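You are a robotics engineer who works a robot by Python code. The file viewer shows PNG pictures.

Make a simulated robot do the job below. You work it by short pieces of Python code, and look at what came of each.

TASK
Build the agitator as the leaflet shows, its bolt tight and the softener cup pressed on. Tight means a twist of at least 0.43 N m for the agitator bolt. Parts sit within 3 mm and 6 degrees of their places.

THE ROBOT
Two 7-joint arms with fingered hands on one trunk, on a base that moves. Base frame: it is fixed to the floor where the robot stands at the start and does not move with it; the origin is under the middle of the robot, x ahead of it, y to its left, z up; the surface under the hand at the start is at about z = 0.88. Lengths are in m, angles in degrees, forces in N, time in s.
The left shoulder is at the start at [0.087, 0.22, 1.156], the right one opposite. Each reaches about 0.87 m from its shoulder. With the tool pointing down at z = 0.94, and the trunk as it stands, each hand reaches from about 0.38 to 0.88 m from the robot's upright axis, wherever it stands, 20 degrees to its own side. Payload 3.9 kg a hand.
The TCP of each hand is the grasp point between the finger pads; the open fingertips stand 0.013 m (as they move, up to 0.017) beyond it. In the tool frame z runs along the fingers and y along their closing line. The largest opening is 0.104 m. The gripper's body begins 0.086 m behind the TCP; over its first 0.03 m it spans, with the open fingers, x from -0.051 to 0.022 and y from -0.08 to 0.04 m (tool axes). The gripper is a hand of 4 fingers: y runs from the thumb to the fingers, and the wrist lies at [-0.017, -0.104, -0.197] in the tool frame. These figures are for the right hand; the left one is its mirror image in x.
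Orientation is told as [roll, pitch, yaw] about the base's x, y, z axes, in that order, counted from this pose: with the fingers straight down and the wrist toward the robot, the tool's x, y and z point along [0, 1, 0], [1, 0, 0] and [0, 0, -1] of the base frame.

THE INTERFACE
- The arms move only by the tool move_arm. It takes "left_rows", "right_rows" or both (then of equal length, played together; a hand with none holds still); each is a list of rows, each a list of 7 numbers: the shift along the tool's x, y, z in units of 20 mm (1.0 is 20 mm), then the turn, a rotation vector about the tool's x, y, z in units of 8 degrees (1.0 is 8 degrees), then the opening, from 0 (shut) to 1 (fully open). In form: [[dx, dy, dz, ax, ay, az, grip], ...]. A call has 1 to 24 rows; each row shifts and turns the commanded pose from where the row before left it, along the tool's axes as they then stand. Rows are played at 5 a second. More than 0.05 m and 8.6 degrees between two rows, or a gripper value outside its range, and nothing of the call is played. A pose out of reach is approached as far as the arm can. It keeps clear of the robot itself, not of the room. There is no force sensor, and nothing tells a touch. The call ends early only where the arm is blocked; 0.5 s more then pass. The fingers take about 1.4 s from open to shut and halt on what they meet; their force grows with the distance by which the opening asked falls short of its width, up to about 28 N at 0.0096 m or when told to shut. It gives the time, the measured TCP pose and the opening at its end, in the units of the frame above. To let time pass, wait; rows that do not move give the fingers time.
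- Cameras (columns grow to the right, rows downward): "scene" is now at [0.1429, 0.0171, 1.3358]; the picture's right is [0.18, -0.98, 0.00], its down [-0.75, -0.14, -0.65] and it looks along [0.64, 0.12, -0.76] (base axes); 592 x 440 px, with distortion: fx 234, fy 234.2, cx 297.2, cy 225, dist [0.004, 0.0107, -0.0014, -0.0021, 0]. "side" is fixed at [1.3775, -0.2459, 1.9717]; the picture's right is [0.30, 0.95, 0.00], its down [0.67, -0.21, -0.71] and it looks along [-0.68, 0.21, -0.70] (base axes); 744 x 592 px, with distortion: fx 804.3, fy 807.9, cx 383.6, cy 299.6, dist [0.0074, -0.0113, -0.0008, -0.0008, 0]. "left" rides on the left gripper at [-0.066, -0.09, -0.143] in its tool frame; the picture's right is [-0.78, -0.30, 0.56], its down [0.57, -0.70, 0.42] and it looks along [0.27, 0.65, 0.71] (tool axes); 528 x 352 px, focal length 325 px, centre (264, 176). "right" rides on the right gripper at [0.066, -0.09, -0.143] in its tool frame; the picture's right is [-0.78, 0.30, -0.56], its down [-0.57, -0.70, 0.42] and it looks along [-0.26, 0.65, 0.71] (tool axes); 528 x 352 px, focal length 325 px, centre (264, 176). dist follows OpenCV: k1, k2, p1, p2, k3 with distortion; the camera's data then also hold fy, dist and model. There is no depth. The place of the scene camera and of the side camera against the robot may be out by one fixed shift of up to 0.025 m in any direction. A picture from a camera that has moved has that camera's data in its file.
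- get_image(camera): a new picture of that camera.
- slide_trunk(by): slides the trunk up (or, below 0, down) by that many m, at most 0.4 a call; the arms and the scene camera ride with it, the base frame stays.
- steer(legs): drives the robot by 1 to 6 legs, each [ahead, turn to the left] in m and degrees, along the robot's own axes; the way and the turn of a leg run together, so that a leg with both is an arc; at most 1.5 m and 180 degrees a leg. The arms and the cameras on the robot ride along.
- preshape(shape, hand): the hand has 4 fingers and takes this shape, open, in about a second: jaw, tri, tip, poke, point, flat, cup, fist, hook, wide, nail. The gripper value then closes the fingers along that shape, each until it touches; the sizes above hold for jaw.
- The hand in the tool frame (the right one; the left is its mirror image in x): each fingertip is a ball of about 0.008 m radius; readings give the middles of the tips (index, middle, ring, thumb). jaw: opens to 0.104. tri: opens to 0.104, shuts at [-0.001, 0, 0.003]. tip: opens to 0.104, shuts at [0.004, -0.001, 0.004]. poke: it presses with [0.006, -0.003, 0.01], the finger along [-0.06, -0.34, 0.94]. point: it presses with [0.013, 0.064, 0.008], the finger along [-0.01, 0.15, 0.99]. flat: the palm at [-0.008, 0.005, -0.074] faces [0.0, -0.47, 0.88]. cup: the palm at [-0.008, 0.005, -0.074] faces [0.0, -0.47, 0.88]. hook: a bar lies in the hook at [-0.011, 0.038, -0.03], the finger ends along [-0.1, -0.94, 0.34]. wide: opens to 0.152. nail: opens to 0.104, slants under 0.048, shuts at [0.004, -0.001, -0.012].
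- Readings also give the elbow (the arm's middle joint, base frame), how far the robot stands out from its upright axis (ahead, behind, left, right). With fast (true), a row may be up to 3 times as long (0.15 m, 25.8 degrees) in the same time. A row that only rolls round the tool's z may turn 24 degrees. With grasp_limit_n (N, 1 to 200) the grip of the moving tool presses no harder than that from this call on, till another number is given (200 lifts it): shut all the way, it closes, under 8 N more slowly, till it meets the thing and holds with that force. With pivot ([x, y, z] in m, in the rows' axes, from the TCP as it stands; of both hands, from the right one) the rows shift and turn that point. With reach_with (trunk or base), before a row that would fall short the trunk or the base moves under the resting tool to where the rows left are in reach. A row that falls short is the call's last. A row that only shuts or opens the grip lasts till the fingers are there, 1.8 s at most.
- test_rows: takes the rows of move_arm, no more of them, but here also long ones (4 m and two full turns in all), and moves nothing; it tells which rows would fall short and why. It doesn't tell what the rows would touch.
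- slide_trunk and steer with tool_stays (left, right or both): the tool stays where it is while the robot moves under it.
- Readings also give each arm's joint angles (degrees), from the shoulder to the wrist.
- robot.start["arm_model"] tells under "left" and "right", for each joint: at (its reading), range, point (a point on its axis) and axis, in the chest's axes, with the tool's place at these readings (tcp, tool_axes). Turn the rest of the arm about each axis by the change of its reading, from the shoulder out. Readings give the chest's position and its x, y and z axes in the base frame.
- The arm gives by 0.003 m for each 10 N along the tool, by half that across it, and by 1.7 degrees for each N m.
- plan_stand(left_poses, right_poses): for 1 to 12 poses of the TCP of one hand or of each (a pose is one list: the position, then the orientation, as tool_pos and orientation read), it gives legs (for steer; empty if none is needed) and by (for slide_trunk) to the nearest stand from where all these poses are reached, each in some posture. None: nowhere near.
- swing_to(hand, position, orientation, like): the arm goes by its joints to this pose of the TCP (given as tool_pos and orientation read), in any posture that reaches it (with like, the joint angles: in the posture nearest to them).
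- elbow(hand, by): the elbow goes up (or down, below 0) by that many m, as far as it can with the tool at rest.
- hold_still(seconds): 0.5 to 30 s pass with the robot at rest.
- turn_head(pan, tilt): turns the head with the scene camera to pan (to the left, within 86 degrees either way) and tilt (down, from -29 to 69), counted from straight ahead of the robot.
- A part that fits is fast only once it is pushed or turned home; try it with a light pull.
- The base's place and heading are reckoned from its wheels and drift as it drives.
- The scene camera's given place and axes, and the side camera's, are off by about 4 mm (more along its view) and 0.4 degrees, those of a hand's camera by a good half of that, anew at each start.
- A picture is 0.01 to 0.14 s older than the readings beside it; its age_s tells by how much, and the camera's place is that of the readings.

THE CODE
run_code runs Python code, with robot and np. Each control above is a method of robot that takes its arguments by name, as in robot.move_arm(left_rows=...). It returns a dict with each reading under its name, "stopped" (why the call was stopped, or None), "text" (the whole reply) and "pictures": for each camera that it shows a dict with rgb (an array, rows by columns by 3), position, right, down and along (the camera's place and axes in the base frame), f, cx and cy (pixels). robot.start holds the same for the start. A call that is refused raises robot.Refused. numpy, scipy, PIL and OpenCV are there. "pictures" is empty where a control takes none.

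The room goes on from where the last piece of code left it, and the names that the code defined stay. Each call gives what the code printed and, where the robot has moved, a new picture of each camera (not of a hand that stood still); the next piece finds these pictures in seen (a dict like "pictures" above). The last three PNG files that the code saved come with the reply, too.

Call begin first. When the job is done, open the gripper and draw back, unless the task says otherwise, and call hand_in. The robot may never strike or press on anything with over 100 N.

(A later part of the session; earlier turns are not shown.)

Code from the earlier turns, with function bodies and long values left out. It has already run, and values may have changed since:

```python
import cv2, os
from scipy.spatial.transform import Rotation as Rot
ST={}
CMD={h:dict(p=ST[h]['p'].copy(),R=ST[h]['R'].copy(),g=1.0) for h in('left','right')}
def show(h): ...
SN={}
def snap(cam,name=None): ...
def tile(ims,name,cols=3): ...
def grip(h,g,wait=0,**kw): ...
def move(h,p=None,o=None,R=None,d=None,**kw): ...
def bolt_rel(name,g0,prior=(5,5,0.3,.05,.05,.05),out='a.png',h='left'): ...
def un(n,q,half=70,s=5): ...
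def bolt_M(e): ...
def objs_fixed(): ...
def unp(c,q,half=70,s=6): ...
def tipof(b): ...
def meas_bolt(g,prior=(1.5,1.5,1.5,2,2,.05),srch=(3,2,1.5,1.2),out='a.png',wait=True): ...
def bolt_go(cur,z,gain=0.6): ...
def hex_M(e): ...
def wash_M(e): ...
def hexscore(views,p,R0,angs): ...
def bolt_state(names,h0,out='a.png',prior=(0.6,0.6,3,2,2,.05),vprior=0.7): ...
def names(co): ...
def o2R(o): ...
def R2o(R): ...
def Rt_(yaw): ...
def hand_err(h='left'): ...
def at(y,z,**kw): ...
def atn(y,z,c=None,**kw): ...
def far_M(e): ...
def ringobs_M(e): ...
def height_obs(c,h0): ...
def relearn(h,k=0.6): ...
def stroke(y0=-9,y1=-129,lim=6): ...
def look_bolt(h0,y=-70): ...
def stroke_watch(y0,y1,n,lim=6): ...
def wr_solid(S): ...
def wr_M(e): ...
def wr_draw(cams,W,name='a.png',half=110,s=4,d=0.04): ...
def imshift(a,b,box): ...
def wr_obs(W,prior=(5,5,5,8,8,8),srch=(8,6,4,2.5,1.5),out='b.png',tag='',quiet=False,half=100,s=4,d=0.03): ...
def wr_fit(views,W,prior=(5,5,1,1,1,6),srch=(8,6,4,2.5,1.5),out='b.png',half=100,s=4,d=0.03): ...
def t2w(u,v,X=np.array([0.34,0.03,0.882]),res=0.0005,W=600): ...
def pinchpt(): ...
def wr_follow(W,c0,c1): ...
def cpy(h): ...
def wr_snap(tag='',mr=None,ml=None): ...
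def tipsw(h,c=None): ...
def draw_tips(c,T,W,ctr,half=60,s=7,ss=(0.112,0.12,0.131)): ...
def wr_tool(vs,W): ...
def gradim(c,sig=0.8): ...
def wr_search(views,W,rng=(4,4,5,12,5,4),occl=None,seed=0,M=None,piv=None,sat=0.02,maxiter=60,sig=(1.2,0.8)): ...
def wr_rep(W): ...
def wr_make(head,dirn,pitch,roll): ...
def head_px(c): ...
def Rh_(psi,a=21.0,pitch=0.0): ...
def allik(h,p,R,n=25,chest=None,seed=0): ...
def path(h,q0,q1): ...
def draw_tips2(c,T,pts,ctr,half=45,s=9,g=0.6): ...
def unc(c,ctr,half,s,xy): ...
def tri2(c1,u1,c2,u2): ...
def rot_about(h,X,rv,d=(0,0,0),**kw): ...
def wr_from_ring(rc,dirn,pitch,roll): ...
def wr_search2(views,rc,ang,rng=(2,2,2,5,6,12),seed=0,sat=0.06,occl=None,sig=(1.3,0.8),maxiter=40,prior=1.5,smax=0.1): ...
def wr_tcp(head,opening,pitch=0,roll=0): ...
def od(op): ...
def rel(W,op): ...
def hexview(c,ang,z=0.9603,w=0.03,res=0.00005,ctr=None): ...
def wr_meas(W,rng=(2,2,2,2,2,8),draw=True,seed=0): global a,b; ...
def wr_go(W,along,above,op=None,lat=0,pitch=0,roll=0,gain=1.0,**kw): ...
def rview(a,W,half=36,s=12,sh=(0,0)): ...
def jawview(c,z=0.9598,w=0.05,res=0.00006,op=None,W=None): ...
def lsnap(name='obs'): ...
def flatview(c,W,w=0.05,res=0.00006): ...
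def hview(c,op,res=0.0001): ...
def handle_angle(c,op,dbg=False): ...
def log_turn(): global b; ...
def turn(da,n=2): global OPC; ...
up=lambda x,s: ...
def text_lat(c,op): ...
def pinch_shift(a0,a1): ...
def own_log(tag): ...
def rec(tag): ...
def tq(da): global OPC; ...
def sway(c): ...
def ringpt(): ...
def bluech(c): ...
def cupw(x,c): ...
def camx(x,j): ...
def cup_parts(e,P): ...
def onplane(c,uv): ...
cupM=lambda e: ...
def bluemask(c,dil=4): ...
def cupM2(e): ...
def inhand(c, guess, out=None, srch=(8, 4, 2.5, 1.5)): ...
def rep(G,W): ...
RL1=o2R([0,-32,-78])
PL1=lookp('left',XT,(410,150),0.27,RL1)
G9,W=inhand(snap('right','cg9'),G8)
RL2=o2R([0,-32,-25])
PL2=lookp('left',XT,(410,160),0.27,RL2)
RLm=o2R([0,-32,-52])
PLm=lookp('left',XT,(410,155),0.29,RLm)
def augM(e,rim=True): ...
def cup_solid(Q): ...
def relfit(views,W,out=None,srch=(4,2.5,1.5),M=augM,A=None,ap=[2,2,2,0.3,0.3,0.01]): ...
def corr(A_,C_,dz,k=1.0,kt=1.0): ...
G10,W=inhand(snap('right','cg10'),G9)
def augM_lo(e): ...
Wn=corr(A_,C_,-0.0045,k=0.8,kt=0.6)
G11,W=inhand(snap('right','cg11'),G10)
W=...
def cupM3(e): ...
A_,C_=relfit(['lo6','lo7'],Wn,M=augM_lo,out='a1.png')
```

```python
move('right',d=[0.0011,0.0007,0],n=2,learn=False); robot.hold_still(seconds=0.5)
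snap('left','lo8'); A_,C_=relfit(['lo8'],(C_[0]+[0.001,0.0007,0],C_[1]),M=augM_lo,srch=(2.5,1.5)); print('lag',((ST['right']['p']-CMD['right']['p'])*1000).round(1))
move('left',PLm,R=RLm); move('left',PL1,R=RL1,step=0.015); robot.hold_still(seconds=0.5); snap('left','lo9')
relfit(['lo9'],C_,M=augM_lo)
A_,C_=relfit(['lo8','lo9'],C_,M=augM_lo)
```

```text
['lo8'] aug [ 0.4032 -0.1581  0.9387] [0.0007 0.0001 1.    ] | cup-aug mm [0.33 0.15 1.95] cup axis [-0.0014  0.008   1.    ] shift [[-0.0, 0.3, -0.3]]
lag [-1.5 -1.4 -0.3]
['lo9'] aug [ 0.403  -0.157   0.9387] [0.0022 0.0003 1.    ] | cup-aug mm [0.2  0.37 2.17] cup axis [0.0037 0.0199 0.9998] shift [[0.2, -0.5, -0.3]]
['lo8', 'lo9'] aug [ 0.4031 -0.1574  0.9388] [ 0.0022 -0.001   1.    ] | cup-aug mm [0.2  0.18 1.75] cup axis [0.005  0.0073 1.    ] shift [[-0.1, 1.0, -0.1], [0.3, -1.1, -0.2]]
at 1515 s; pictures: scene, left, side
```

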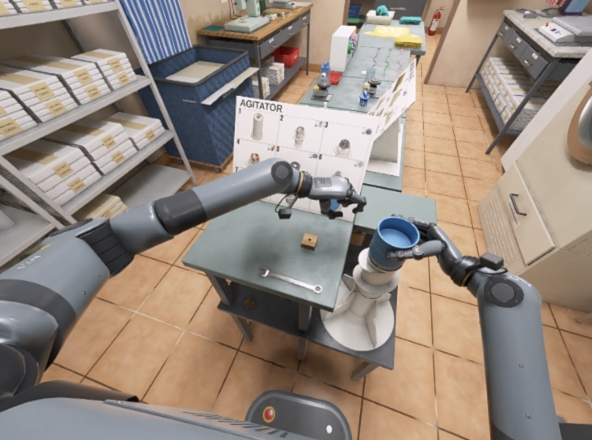

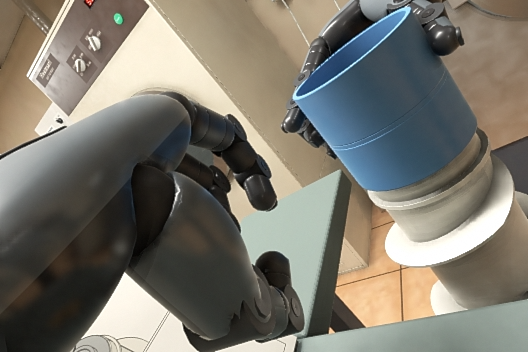

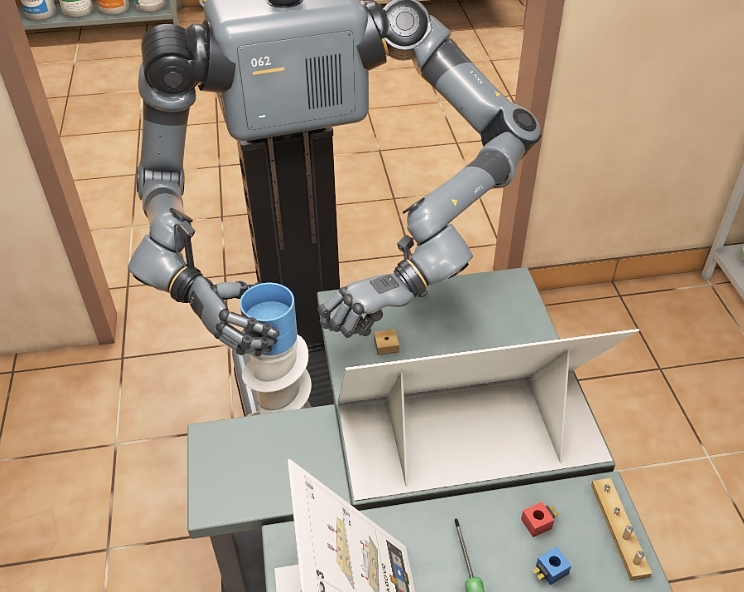

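```python
def augM_rib(e):
    P,T=augM(e,rim=False); return P,T
G=G11; cnt=10
def stepdown(dz,dxy=(0,0),out=None,M=None):
    global A_,C_,G,cnt
    z0=C_[0][2]-A_[0][2]
    move('right',d=[dxy[0],dxy[1],dz],n=3,learn=False); robot.hold_still(seconds=0.5)
    cnt+=1; snap('left',f'lo{cnt}')
    A_,C_=relfit([f'lo{cnt}'],(C_[0]+[0,0,dz*0.6],C_[1]),M=M or augM_rib,out=out,ap=[1,1,1,0.2,0.2,0.01])
    G,W=inhand(snap('right',f'cr{cnt}'),G,srch=(4,2.5,1.5));rep(G,W); print('   lag',((ST['right']['p']-CMD['right']['p'])*1000).round(1),'followed',round((C_[0][2]-A_[0][2]-z0)*1000,2))
    return (C_[0][2]-A_[0][2]-z0)/dz
for i in range(5):
    f=stepdown(-0.002,out='a1.png')
    if f<0.4: break
```

```text
['lo11'] aug [ 0.4031 -0.1575  0.9384] [0.0009 0.     1.    ] | cup-aug mm [ 0.91  0.59 -0.26] cup axis [0.005  0.0238 0.9997] shift [[0.5, -0.1, -0.2]]
hand: mid [-3.4 -3.2 -3.1] axis [ 0.9576 -0.0097 -0.288 ] | world bottom [ 0.4039 -0.1579  0.9364] axis [0.0059 0.0188 0.9998]
   lag [ 1.  -0.5 -2.9] followed -2.02
['lo12'] aug [ 0.4031 -0.1574  0.9384] [0.0013 0.0003 1.    ] | cup-aug mm [ 1.36  0.24 -0.9 ] cup axis [0.0032 0.0288 0.9996] shift [[0.5, -0.2, -0.4]]
hand: mid [-3.4 -3.3 -3.1] axis [ 0.957  -0.0088 -0.29  ] | world bottom [ 0.4038 -0.1574  0.935 ] axis [0.0064 0.0148 0.9999]
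   lag [ 1.  -2.2 -1.8] followed -0.64
at 1518 s; pictures: scene, right, side, a1.png
```

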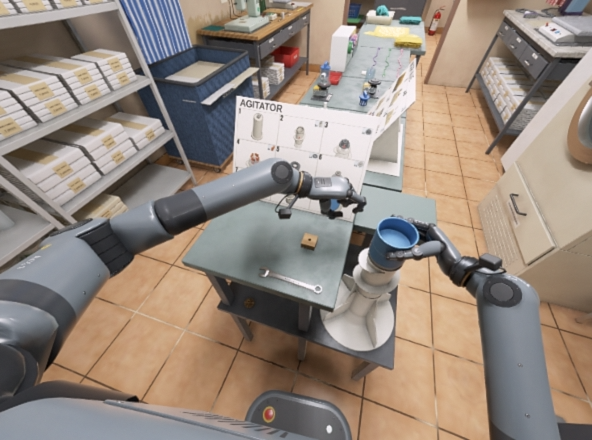

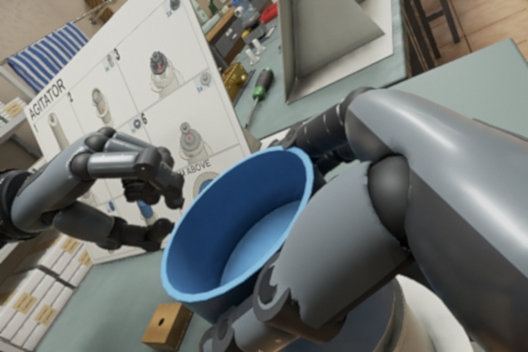

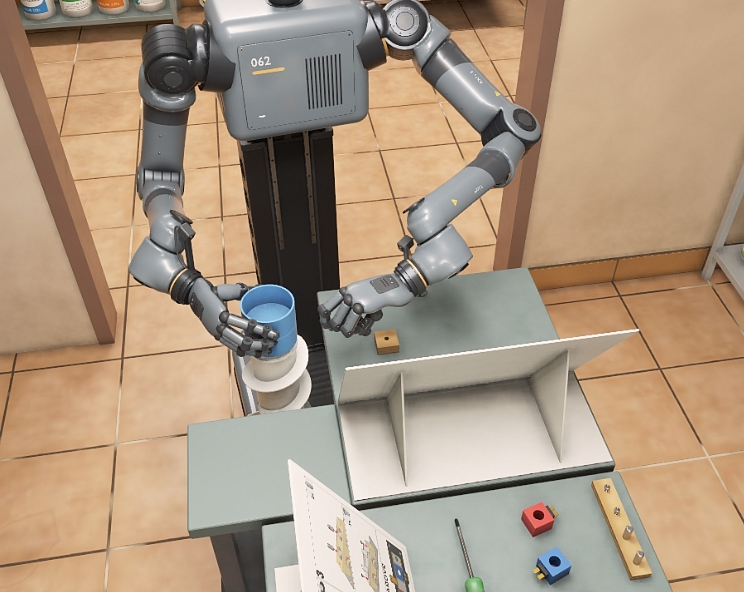

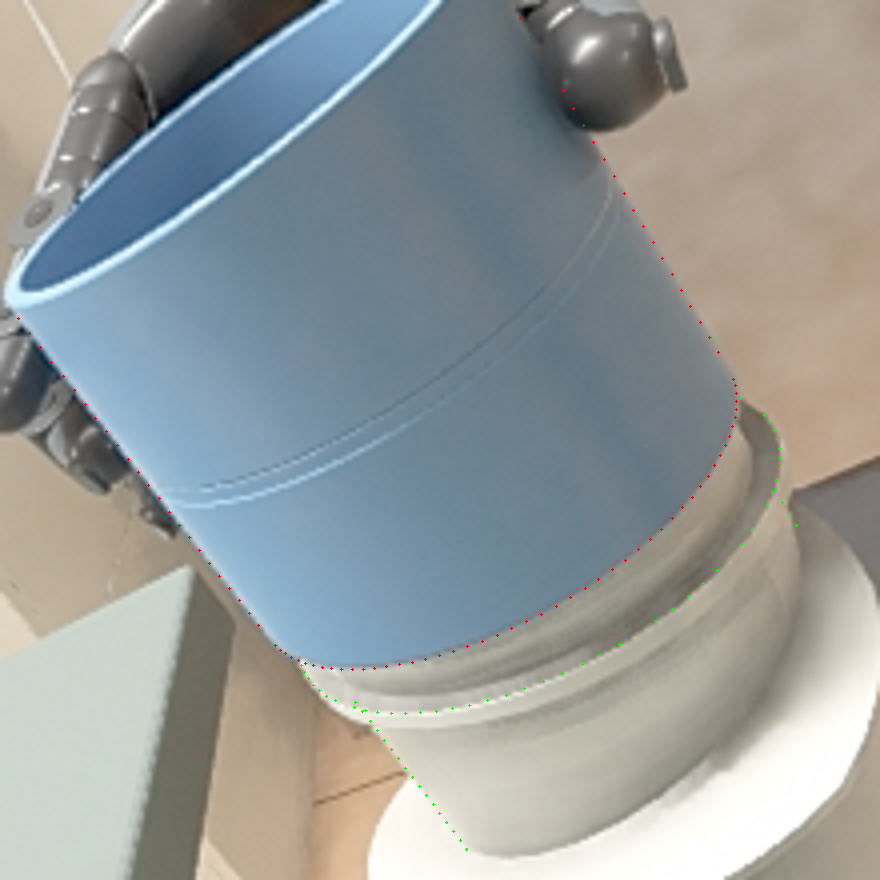

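```python
def difim(a,b,box,s=4):
    x0,y0,x1,y1=box; A=cv2.cvtColor(SN[a]['rgb'],cv2.COLOR_RGB2GRAY)[y0:y1,x0:x1].astype(float);B=cv2.cvtColor(SN[b]['rgb'],cv2.COLOR_RGB2GRAY)[y0:y1,x0:x1].astype(float)
    return cv2.resize(np.clip(128+2.5*(B-A),0,255).astype(np.uint8),None,fx=s,fy=s,interpolation=cv2.INTER_CUBIC)
tile([difim('cg11','cr11',(150,130,420,352),3),difim('cr11','cr12',(150,130,420,352),3)],'a1.png')
tile([difim('lo9','lo11',(280,0,500,230),4),difim('lo11','lo12',(280,0,500,230),4)],'a2.png')
def cupM3(e): return cupM2(e)
for n in('lo9','lo11','lo12'): relfit([n],(C_[0],np.eye(3)),M=augM_rib,ap=[1,1,1,0.2,0.2,0.01])
```

```text
['lo9'] aug [ 0.4032 -0.1572  0.9383] [0.0038 0.0004 1.    ] | cup-aug mm [-0.06 -0.26  2.12] cup axis [0.0063 0.027  0.9996] shift [[0.3, -0.7, -0.6]]
['lo11'] aug [ 0.4031 -0.1575  0.9383] [0.0009 0.0001 1.    ] | cup-aug mm [0.88 0.57 0.01] cup axis [0.0045 0.0303 0.9995] shift [[0.5, -0.1, -0.3]]
['lo12'] aug [ 0.4031 -0.1574  0.9384] [0.0013 0.0003 1.    ] | cup-aug mm [ 1.34  0.57 -0.69] cup axis [0.0027 0.0281 0.9996] shift [[0.5, -0.2, -0.3]]
at 1518 s; pictures: a1.png, a2.png
```

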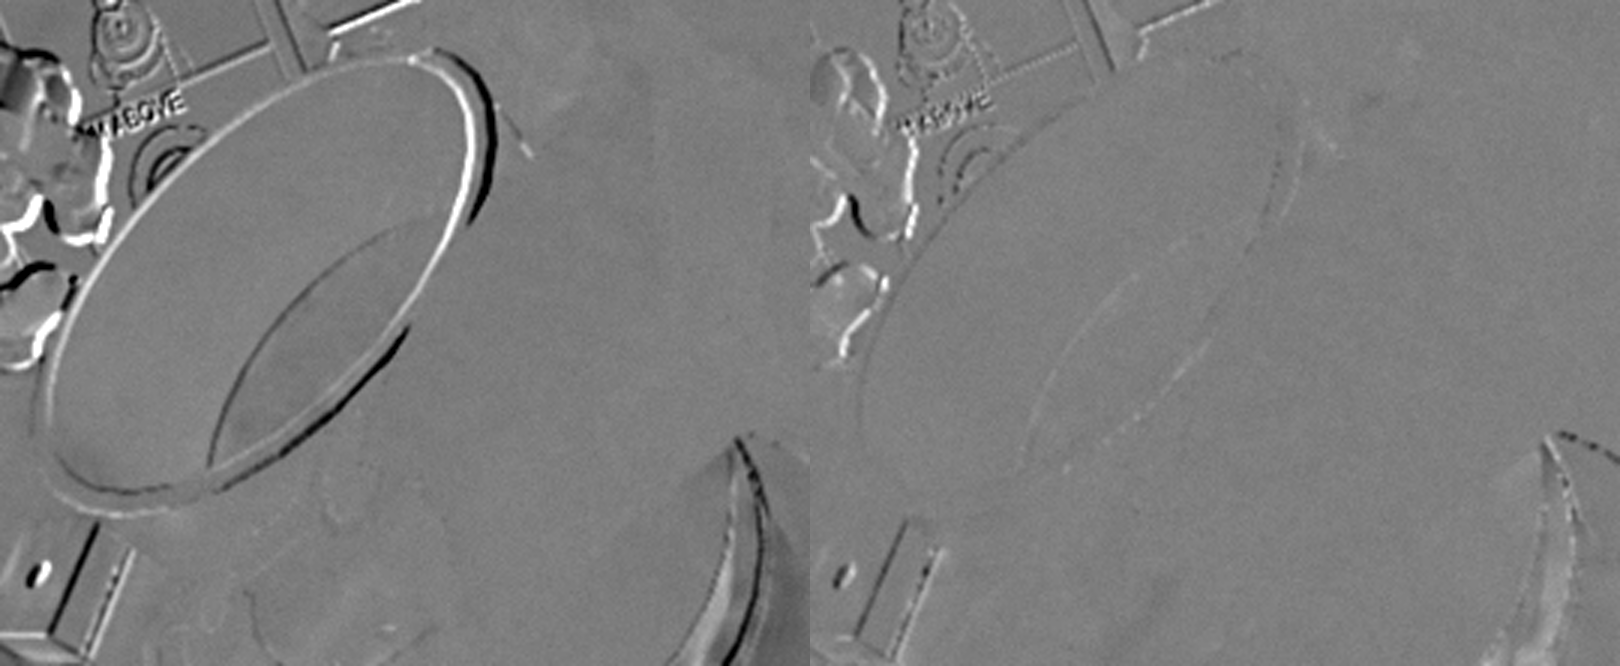

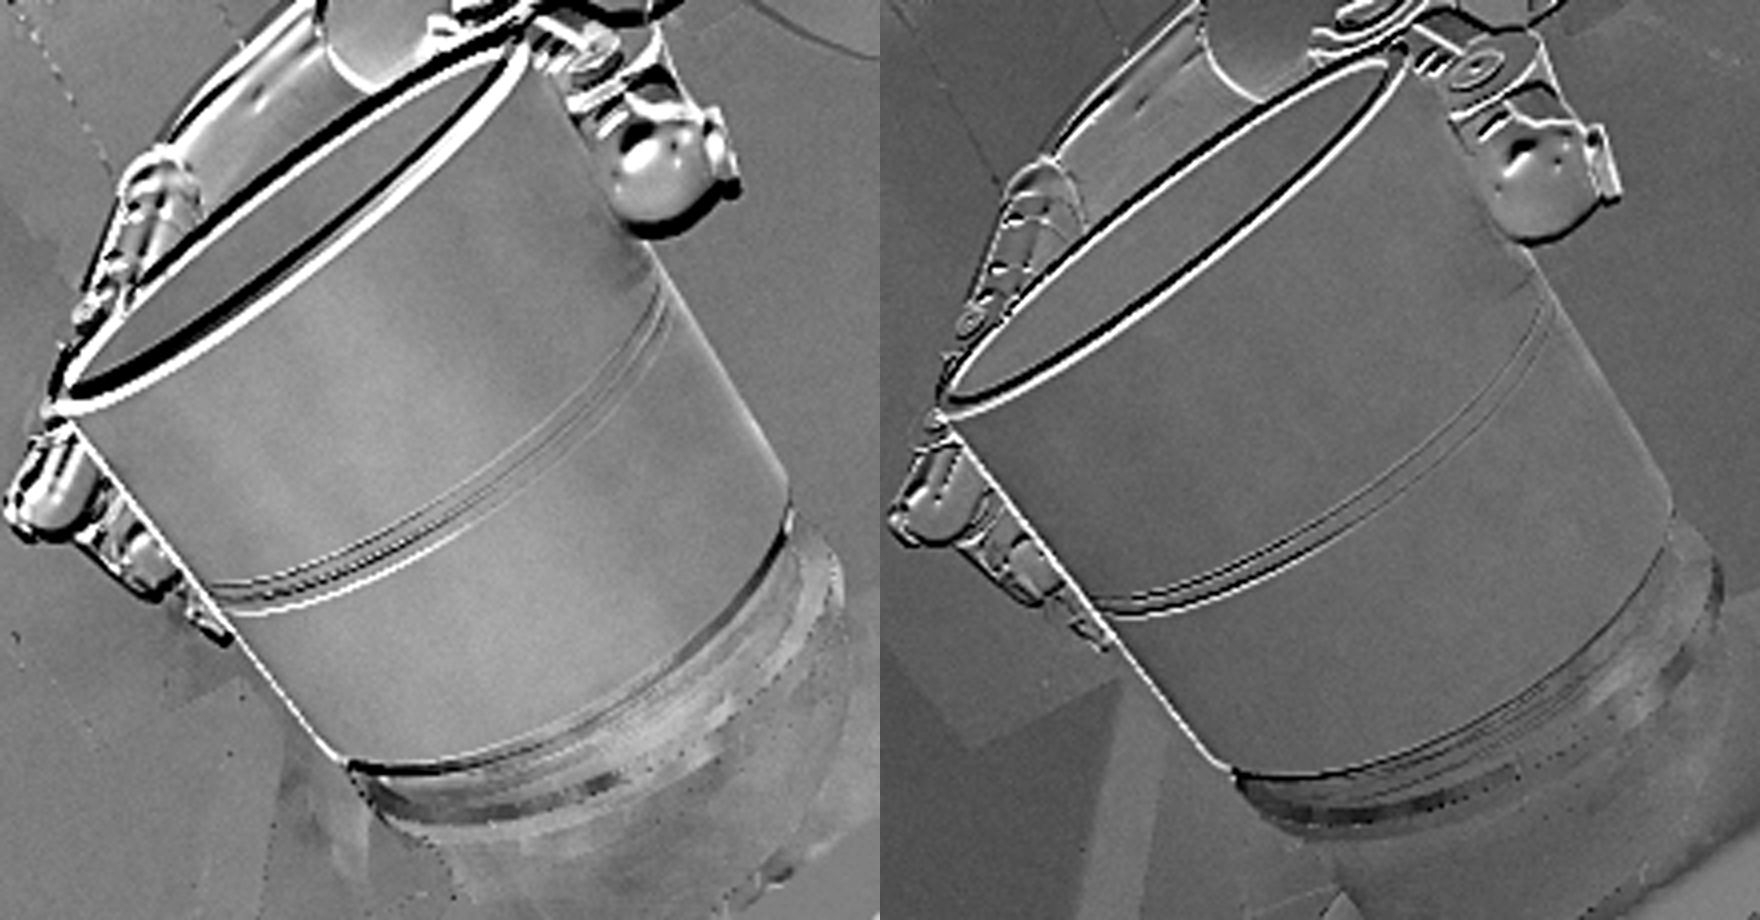

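```python
def cupM3(e):
    P,T=cupM2(e); k=P[:,2]<0.083; return P[k],T[k]
stepdown(-0.001,dxy=(-0.0009,-0.0004))
for i in range(3):
    f=stepdown(-0.002,out='a1.png')
    if f<0.3: break
```

```text
['lo13'] aug [ 0.4031 -0.1574  0.9385] [0.001  0.0002 1.    ] | cup-aug mm [ 0.56 -0.2  -2.87] cup axis [-0.0007  0.0328  0.9995] shift [[0.6, -0.2, -0.3]]
hand: mid [-3.6 -3.2 -3.2] axis [ 0.9577 -0.0128 -0.2876] | world bottom [ 0.4031 -0.1585  0.9333] axis [0.0036 0.0178 0.9998]
   lag [ 1.6 -0.7 -0.5] followed -1.97
['lo14'] aug [ 0.4031 -0.1574  0.9384] [0.0012 0.0005 1.    ] | cup-aug mm [-0.37 -0.2  -3.52] cup axis [0.0039 0.0298 0.9995] shift [[0.5, -0.3, -0.4]]
hand: mid [-3.4 -3.2 -2.9] axis [ 0.9577 -0.0105 -0.2875] | world bottom [ 0.4029 -0.1579  0.9317] axis [0.0055 0.0181 0.9998]
   lag [-0.3 -1.2 -0.4] followed -0.65
['lo15'] aug [ 0.4031 -0.1574  0.9385] [0.001  0.0006 1.    ] | cup-aug mm [-0.67  0.62 -5.45] cup axis [-0.0002  0.0292  0.9996] shift [[0.5, -0.3, -0.3]]
hand: mid [-3.5 -3.1 -2.9] axis [ 0.9579 -0.0131 -0.2867] | world bottom [ 0.4028 -0.1577  0.9302] axis [0.0018 0.0197 0.9998]
   lag [ 0.2 -0.5  0.3] followed -1.93
['lo16'] aug [ 0.403  -0.1573  0.9386] [0.0003 0.0006 1.    ] | cup-aug mm [-0.7   0.61 -8.37] cup axis [0.0004 0.0174 0.9998] shift [[0.7, -0.4, -0.4]]
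hand: mid [-3.5 -3.1 -2.8] axis [ 0.9571 -0.0143 -0.2895] | world bottom [ 0.4029 -0.1581  0.9274] axis [0.0006 0.018  0.9998]
   lag [-0.8 -1.7  0.2] followed -2.92
at 1525 s; pictures: scene, right, side, a1.png
```

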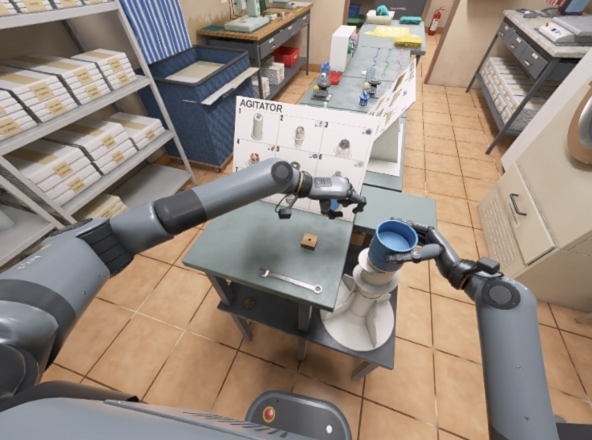

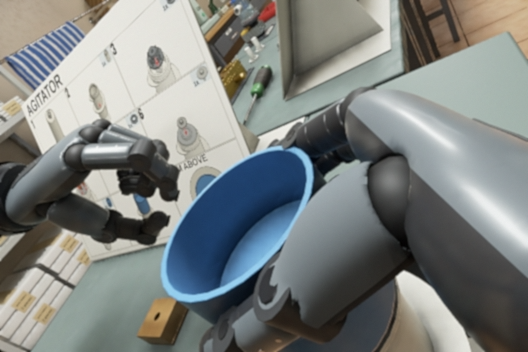

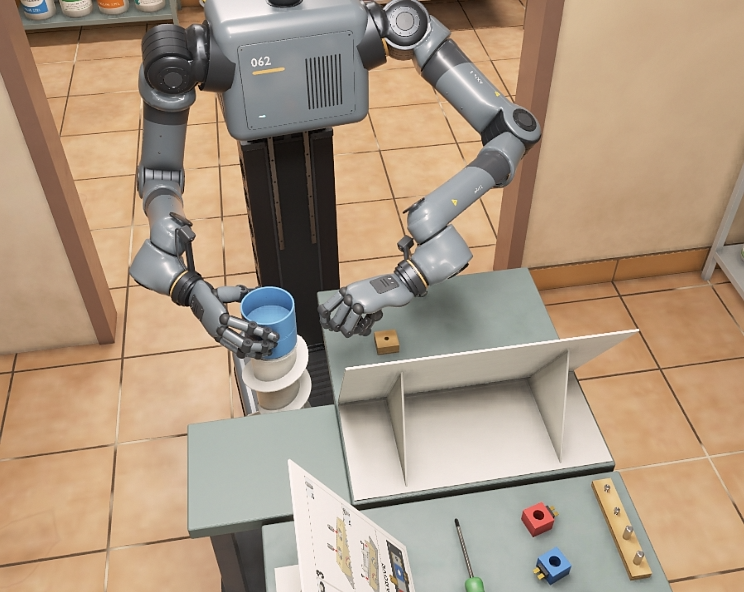

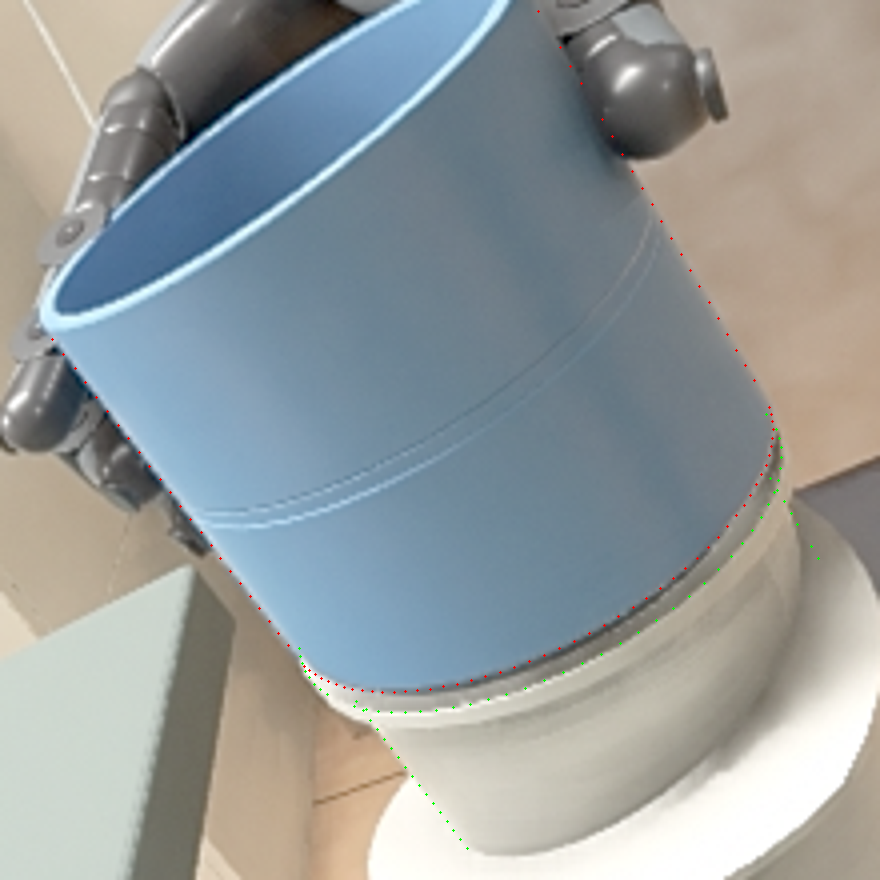

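```python
rot_about('right',C_[0]+[0,0,0.004],[0.8,0,0],d=[0.0003,-0.0002,0],n=3)
for i in range(4):
    f=stepdown(-0.0015,out='a1.png')
```

```text
['lo17'] aug [ 0.403  -0.1574  0.9385] [0.0003 0.0006 1.    ] | cup-aug mm [  0.13   0.56 -10.42] cup axis [ 0.006  -0.0027  1.    ] shift [[0.5, -0.2, -0.3]]
hand: mid [-3.5 -3.3 -3.1] axis [ 0.9584 -0.0107 -0.2852] | world bottom [ 0.4025 -0.1584  0.9256] axis [0.0082 0.003  1.    ]
   lag [ 0.7 -1.1 -1.3] followed -2.05
['lo18'] aug [ 0.4031 -0.1574  0.9385] [0.0003 0.0007 1.    ] | cup-aug mm [  0.18   0.81 -13.64] cup axis [ 0.0034 -0.0021  1.    ] shift [[0.6, -0.2, -0.3]]
hand: mid [-3.4 -3.3 -3.1] axis [ 0.9568 -0.011  -0.2905] | world bottom [ 0.4026 -0.158   0.9248] axis [ 0.007  -0.0022  1.    ]
   lag [ 0.6 -1.1  0.2] followed -3.22
['lo19'] aug [ 0.403  -0.1575  0.9384] [-0.0005  0.0004  1.    ] | cup-aug mm [  0.51   1.38 -14.37] cup axis [ 0.0076 -0.0234  0.9997] shift [[0.6, -0.2, -0.4]]
hand: mid [-3.5 -3.2 -2.9] axis [ 0.9588 -0.012  -0.284 ] | world bottom [ 0.4037 -0.1584  0.9232] axis [0.0038 0.0048 1.    ]
   lag [ 0.8 -1.7 -0.2] followed -0.73
['lo20'] aug [ 0.4031 -0.1573  0.9385] [-0.0007  0.0005  1.    ] | cup-aug mm [  0.09   0.29 -13.77] cup axis [-0.0016  0.0012  1.    ] shift [[0.6, -0.2, -0.7]]
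hand: mid [-3.3 -3.2 -3.1] axis [ 0.9577 -0.0147 -0.2873] | world bottom [ 0.4032 -0.1586  0.9218] axis [0.0008 0.0015 1.    ]
   lag [0.5 0.2 0.3] followed 0.61
at 1532 s; pictures: scene, right, side, a1.png
```

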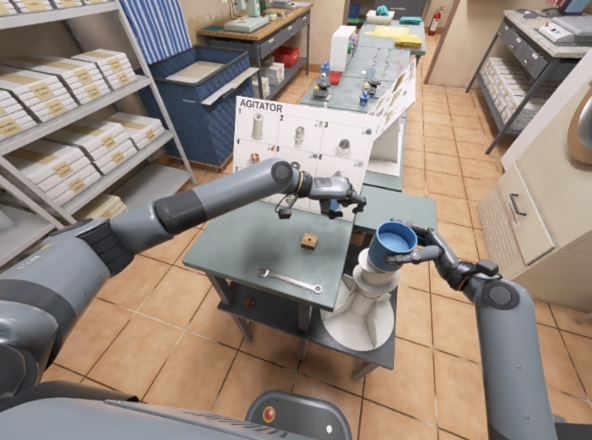

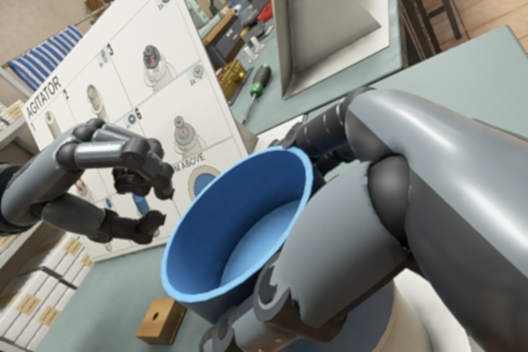

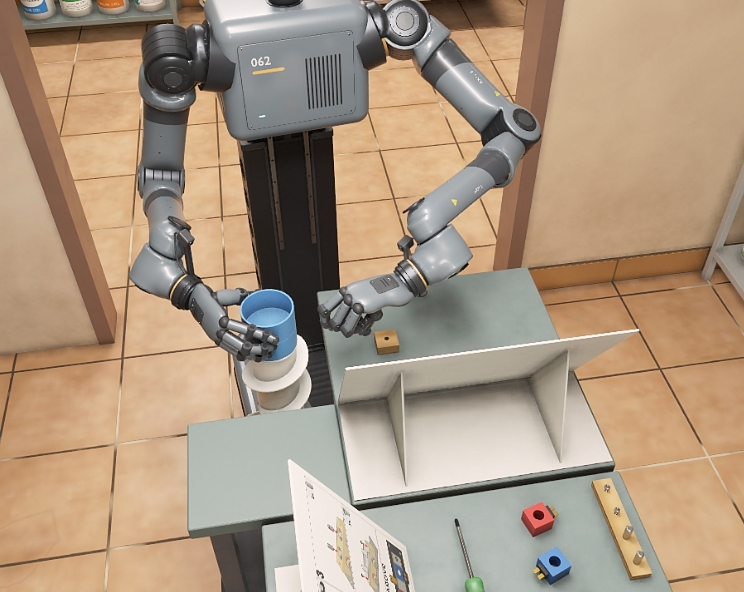

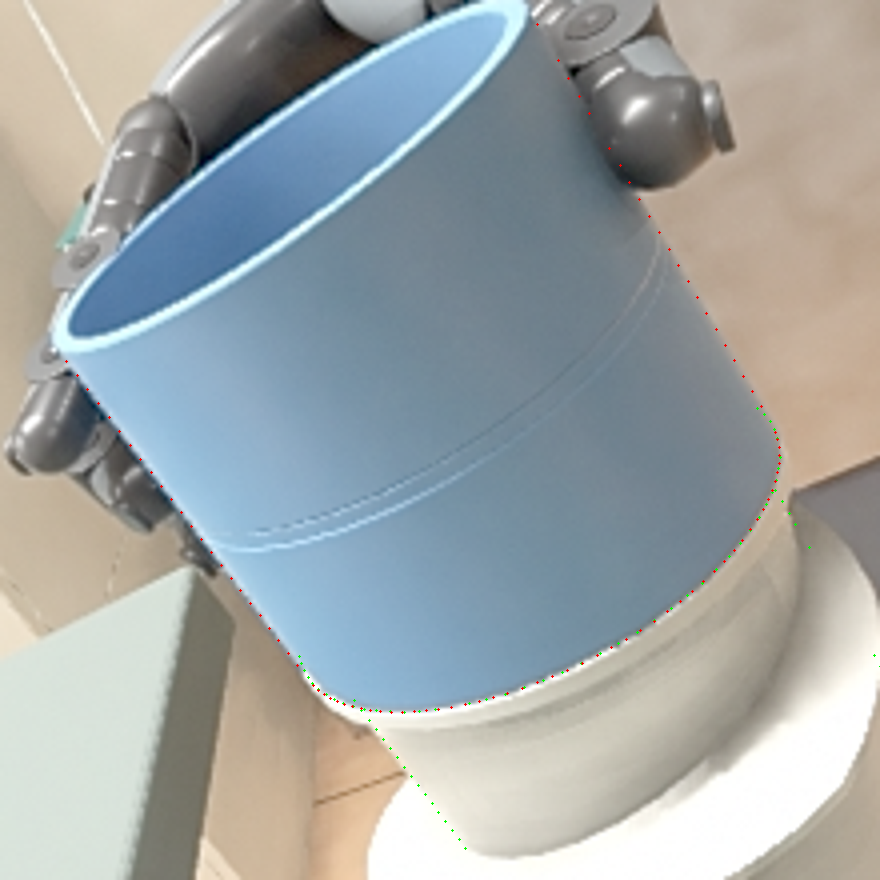

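```python
grip('right',0.3,2,grasp_limit_n=24); print(ST['right']['gap'],ST['right']['tips'].round(4).tolist())
for i in range(4):
    f=stepdown(-0.0015,out='a1.png')
tile([difim('lo20',f'lo{cnt}',(280,0,500,230),4),difim('lo18','lo20',(280,0,500,230),4)],'a2.png')
```

```text
0.0875 [[0.0126, 0.0546, 0.0043], [-0.0107, 0.0462, 0.004], [-0.0336, 0.0474, 0.0012], [-0.0005, -0.0542, 0.002]]
['lo21'] aug [ 0.4031 -0.1573  0.9382] [0.0025 0.0009 1.    ] | cup-aug mm [  0.2    0.6  -13.46] cup axis [-0.0008  0.0046  1.    ] shift [[0.5, -0.5, 0.0]]
hand: mid [-3.  -2.8 -2.6] axis [ 0.9583 -0.0117 -0.2855] | world bottom [ 0.4041 -0.1576  0.9218] axis [-0.0029  0.0024  1.    ]
   lag [0.5 0.1 1.7] followed 0.31
['lo22'] aug [ 0.4032 -0.1574  0.9381] [0.0026 0.0011 1.    ] | cup-aug mm [  0.23   0.77 -13.2 ] cup axis [-0.0016  0.0094  1.    ] shift [[0.3, -0.3, 0.1]]
hand: mid [-2.8 -2.6 -2.4] axis [ 0.9588 -0.012  -0.2839] | world bottom [ 0.4043 -0.1576  0.9209] axis [-0.0028  0.0037  1.    ]
   lag [0.2 0.1 3.1] followed 0.26
['lo23'] aug [ 0.4032 -0.1574  0.9383] [0.0003 0.001  1.    ] | cup-aug mm [  0.17   0.43 -13.44] cup axis [-0.0037  0.0078  1.    ] shift [[0.2, -0.2, -0.3]]
hand: mid [-2.4 -2.6 -2.8] axis [ 0.9582 -0.0075 -0.2862] | world bottom [ 0.4036 -0.1581  0.9196] axis [-0.0003  0.0037  1.    ]
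   lag [-1.  -2.   3.2] followed -0.24
right p [ 0.4062 -0.1564  0.9797] o [ 73.4   0.4 -10.1] gap 0.0884 q [-13.5, 13.1, 3.3, 124.7, 67.4, -53.0, 30.9] elb [-0.0743, -0.2894, 0.9659] t 1539.2
   err mm [-0.9 -2.   4.7] deg [-0.1 -0.3 -0.1]
['lo24'] aug [ 0.4033 -0.1574  0.9383] [0.0012 0.001  1.    ] | cup-aug mm [  0.2    0.39 -13.43] cup axis [-0.0053  0.0084  1.    ] shift [[0.0, -0.3, -0.2]]
hand: mid [-2.5 -2.5 -2.6] axis [ 0.9584 -0.0106 -0.2854] | world bottom [ 0.4038 -0.158   0.9186] axis [-0.0012  0.0044  1.    ]
   lag [-0.9 -2.   4.7] followed 0.01
at 1540 s; pictures: scene, side, a1.png, a2.png
```

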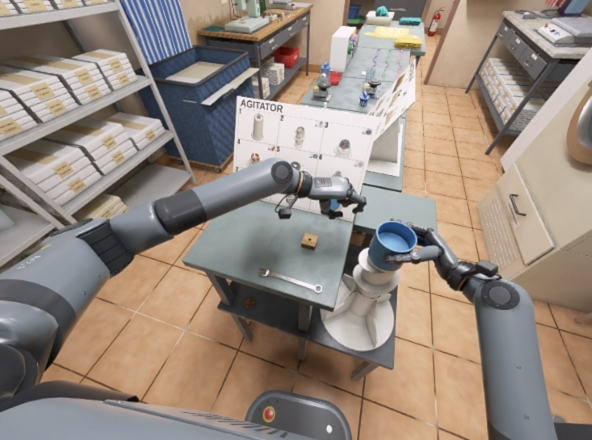

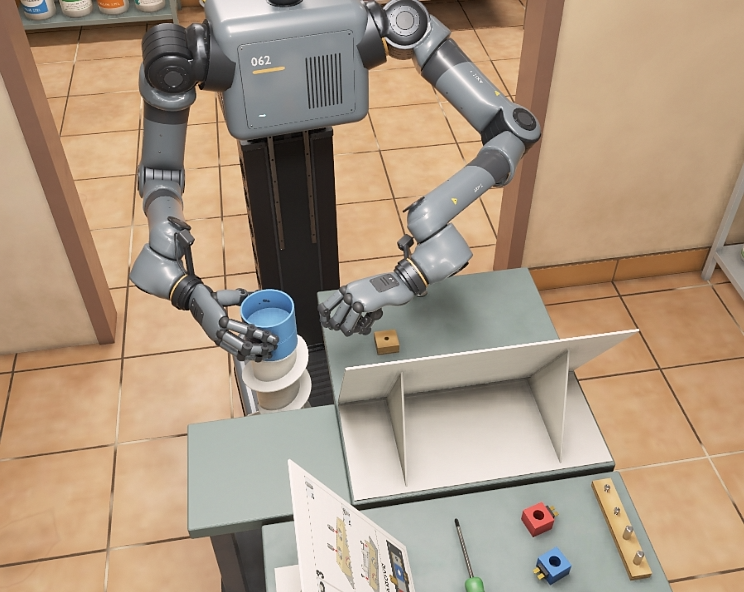

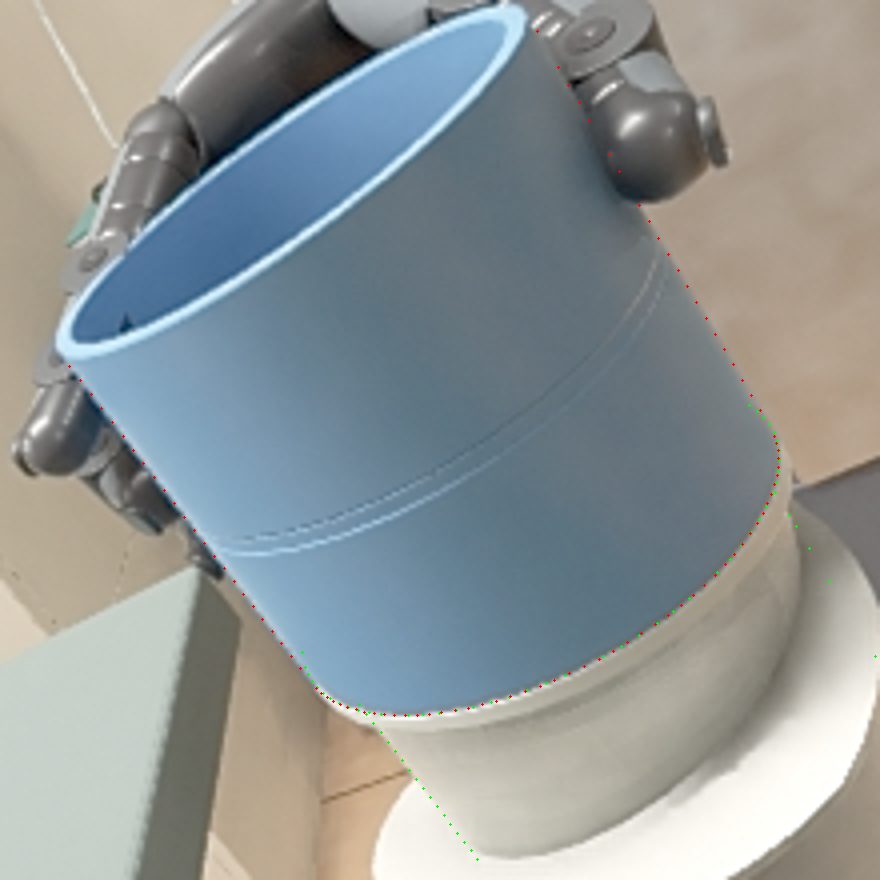

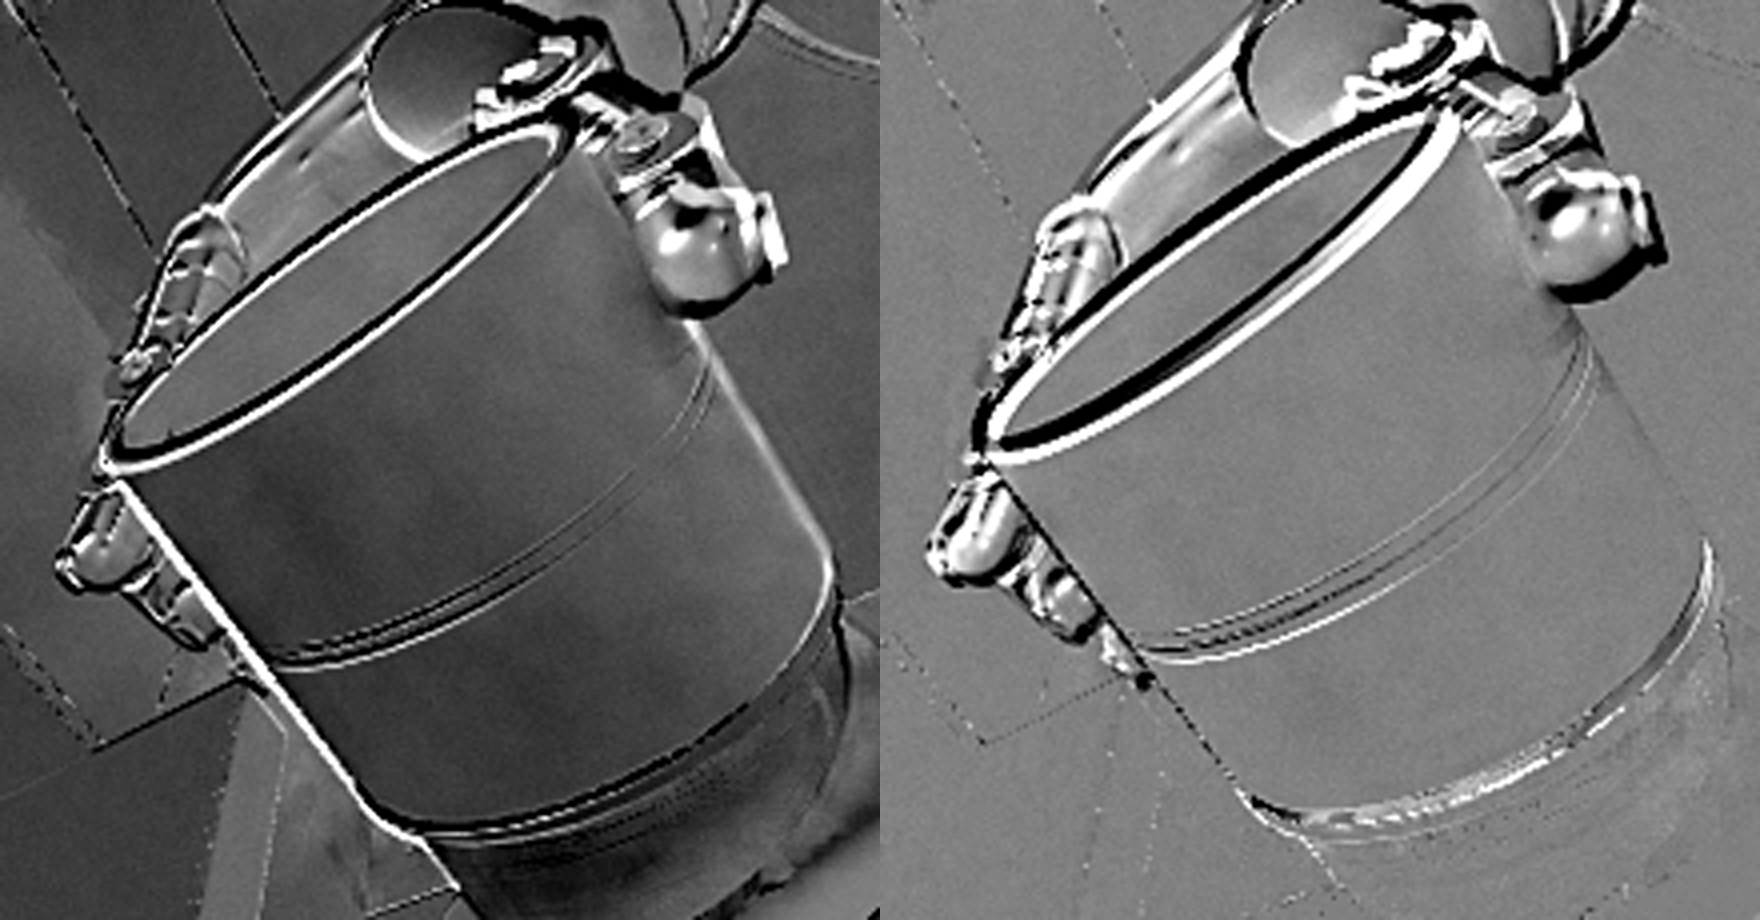

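```python
robot.hold_still(seconds=1)
move('right',d=[0,0,0.006],n=5,learn=False); robot.hold_still(seconds=0.5)
grip('right',0.3,3,grasp_limit_n=4); print(ST['right']['gap'],ST['right']['tips'].round(4).tolist())
snap('left','pull0'); A_,C_=relfit(['pull0'],C_,M=augM_rib,ap=[1,1,1,0.2,0.2,0.01]); print('lag',((ST['right']['p']-CMD['right']['p'])*1000).round(1))
for i in range(3):
    f=stepdown(0.0015,out='a1.png')
tile([difim('pull0',f'lo{cnt}',(280,0,528,330),3)],'a2.png')
```

```text
0.0992 [[0.0126, 0.0546, 0.0043], [-0.0107, 0.051, 0.004], [-0.0333, 0.0486, -0.0009], [0.0, -0.0607, 0.0003]]
['pull0'] aug [ 0.4031 -0.1574  0.9384] [0.0012 0.0006 1.    ] | cup-aug mm [  0.16   0.6  -13.34] cup axis [-0.004   0.0061  1.    ] shift [[0.6, -0.3, -0.4]]
lag [ 0.2 -2.  -0.5]
['lo25'] aug [ 0.4029 -0.1573  0.9384] [-0.0007  0.0005  1.    ] | cup-aug mm [  0.24   1.1  -12.91] cup axis [-0.0068  0.0094  0.9999] shift [[0.9, -0.7, -0.3]]
hand: mid [-3.9 -1.7  0. ] axis [ 0.9553  0.0066 -0.2956] | world bottom [ 0.4042 -0.1551  0.922 ] axis [ 0.0196 -0.0114  0.9997]
   lag [ 0.4 -1.8 -0.7] followed 0.43
['lo26'] aug [ 0.4029 -0.1572  0.9385] [-0.0055  0.0001  1.    ] | cup-aug mm [  0.19   1.25 -12.59] cup axis [-0.0127  0.0124  0.9998] shift [[1.0, -0.6, -0.4]]
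hand: mid [-4.4 -1.8  0.9] axis [ 0.9571 -0.0003 -0.2897] | world bottom [ 0.4046 -0.1555  0.9225] axis [ 0.0143 -0.0032  0.9999]
   lag [ 0.7 -0.4 -1.6] followed 0.32
['lo27'] aug [ 0.4027 -0.1573  0.9386] [-0.0037  0.0001  1.    ] | cup-aug mm [  0.22   1.43 -12.64] cup axis [-0.0103  0.0088  0.9999] shift [[1.5, -0.4, -0.6]]
hand: mid [-4.6 -1.9  0.7] axis [ 0.9579  0.0017 -0.287 ] | world bottom [ 0.4045 -0.1551  0.9236] axis [ 0.018  -0.0039  0.9998]
   lag [-0.8 -1.2 -2.9] followed -0.05
at 1548 s; pictures: scene, right, side, a1.png, a2.png
```

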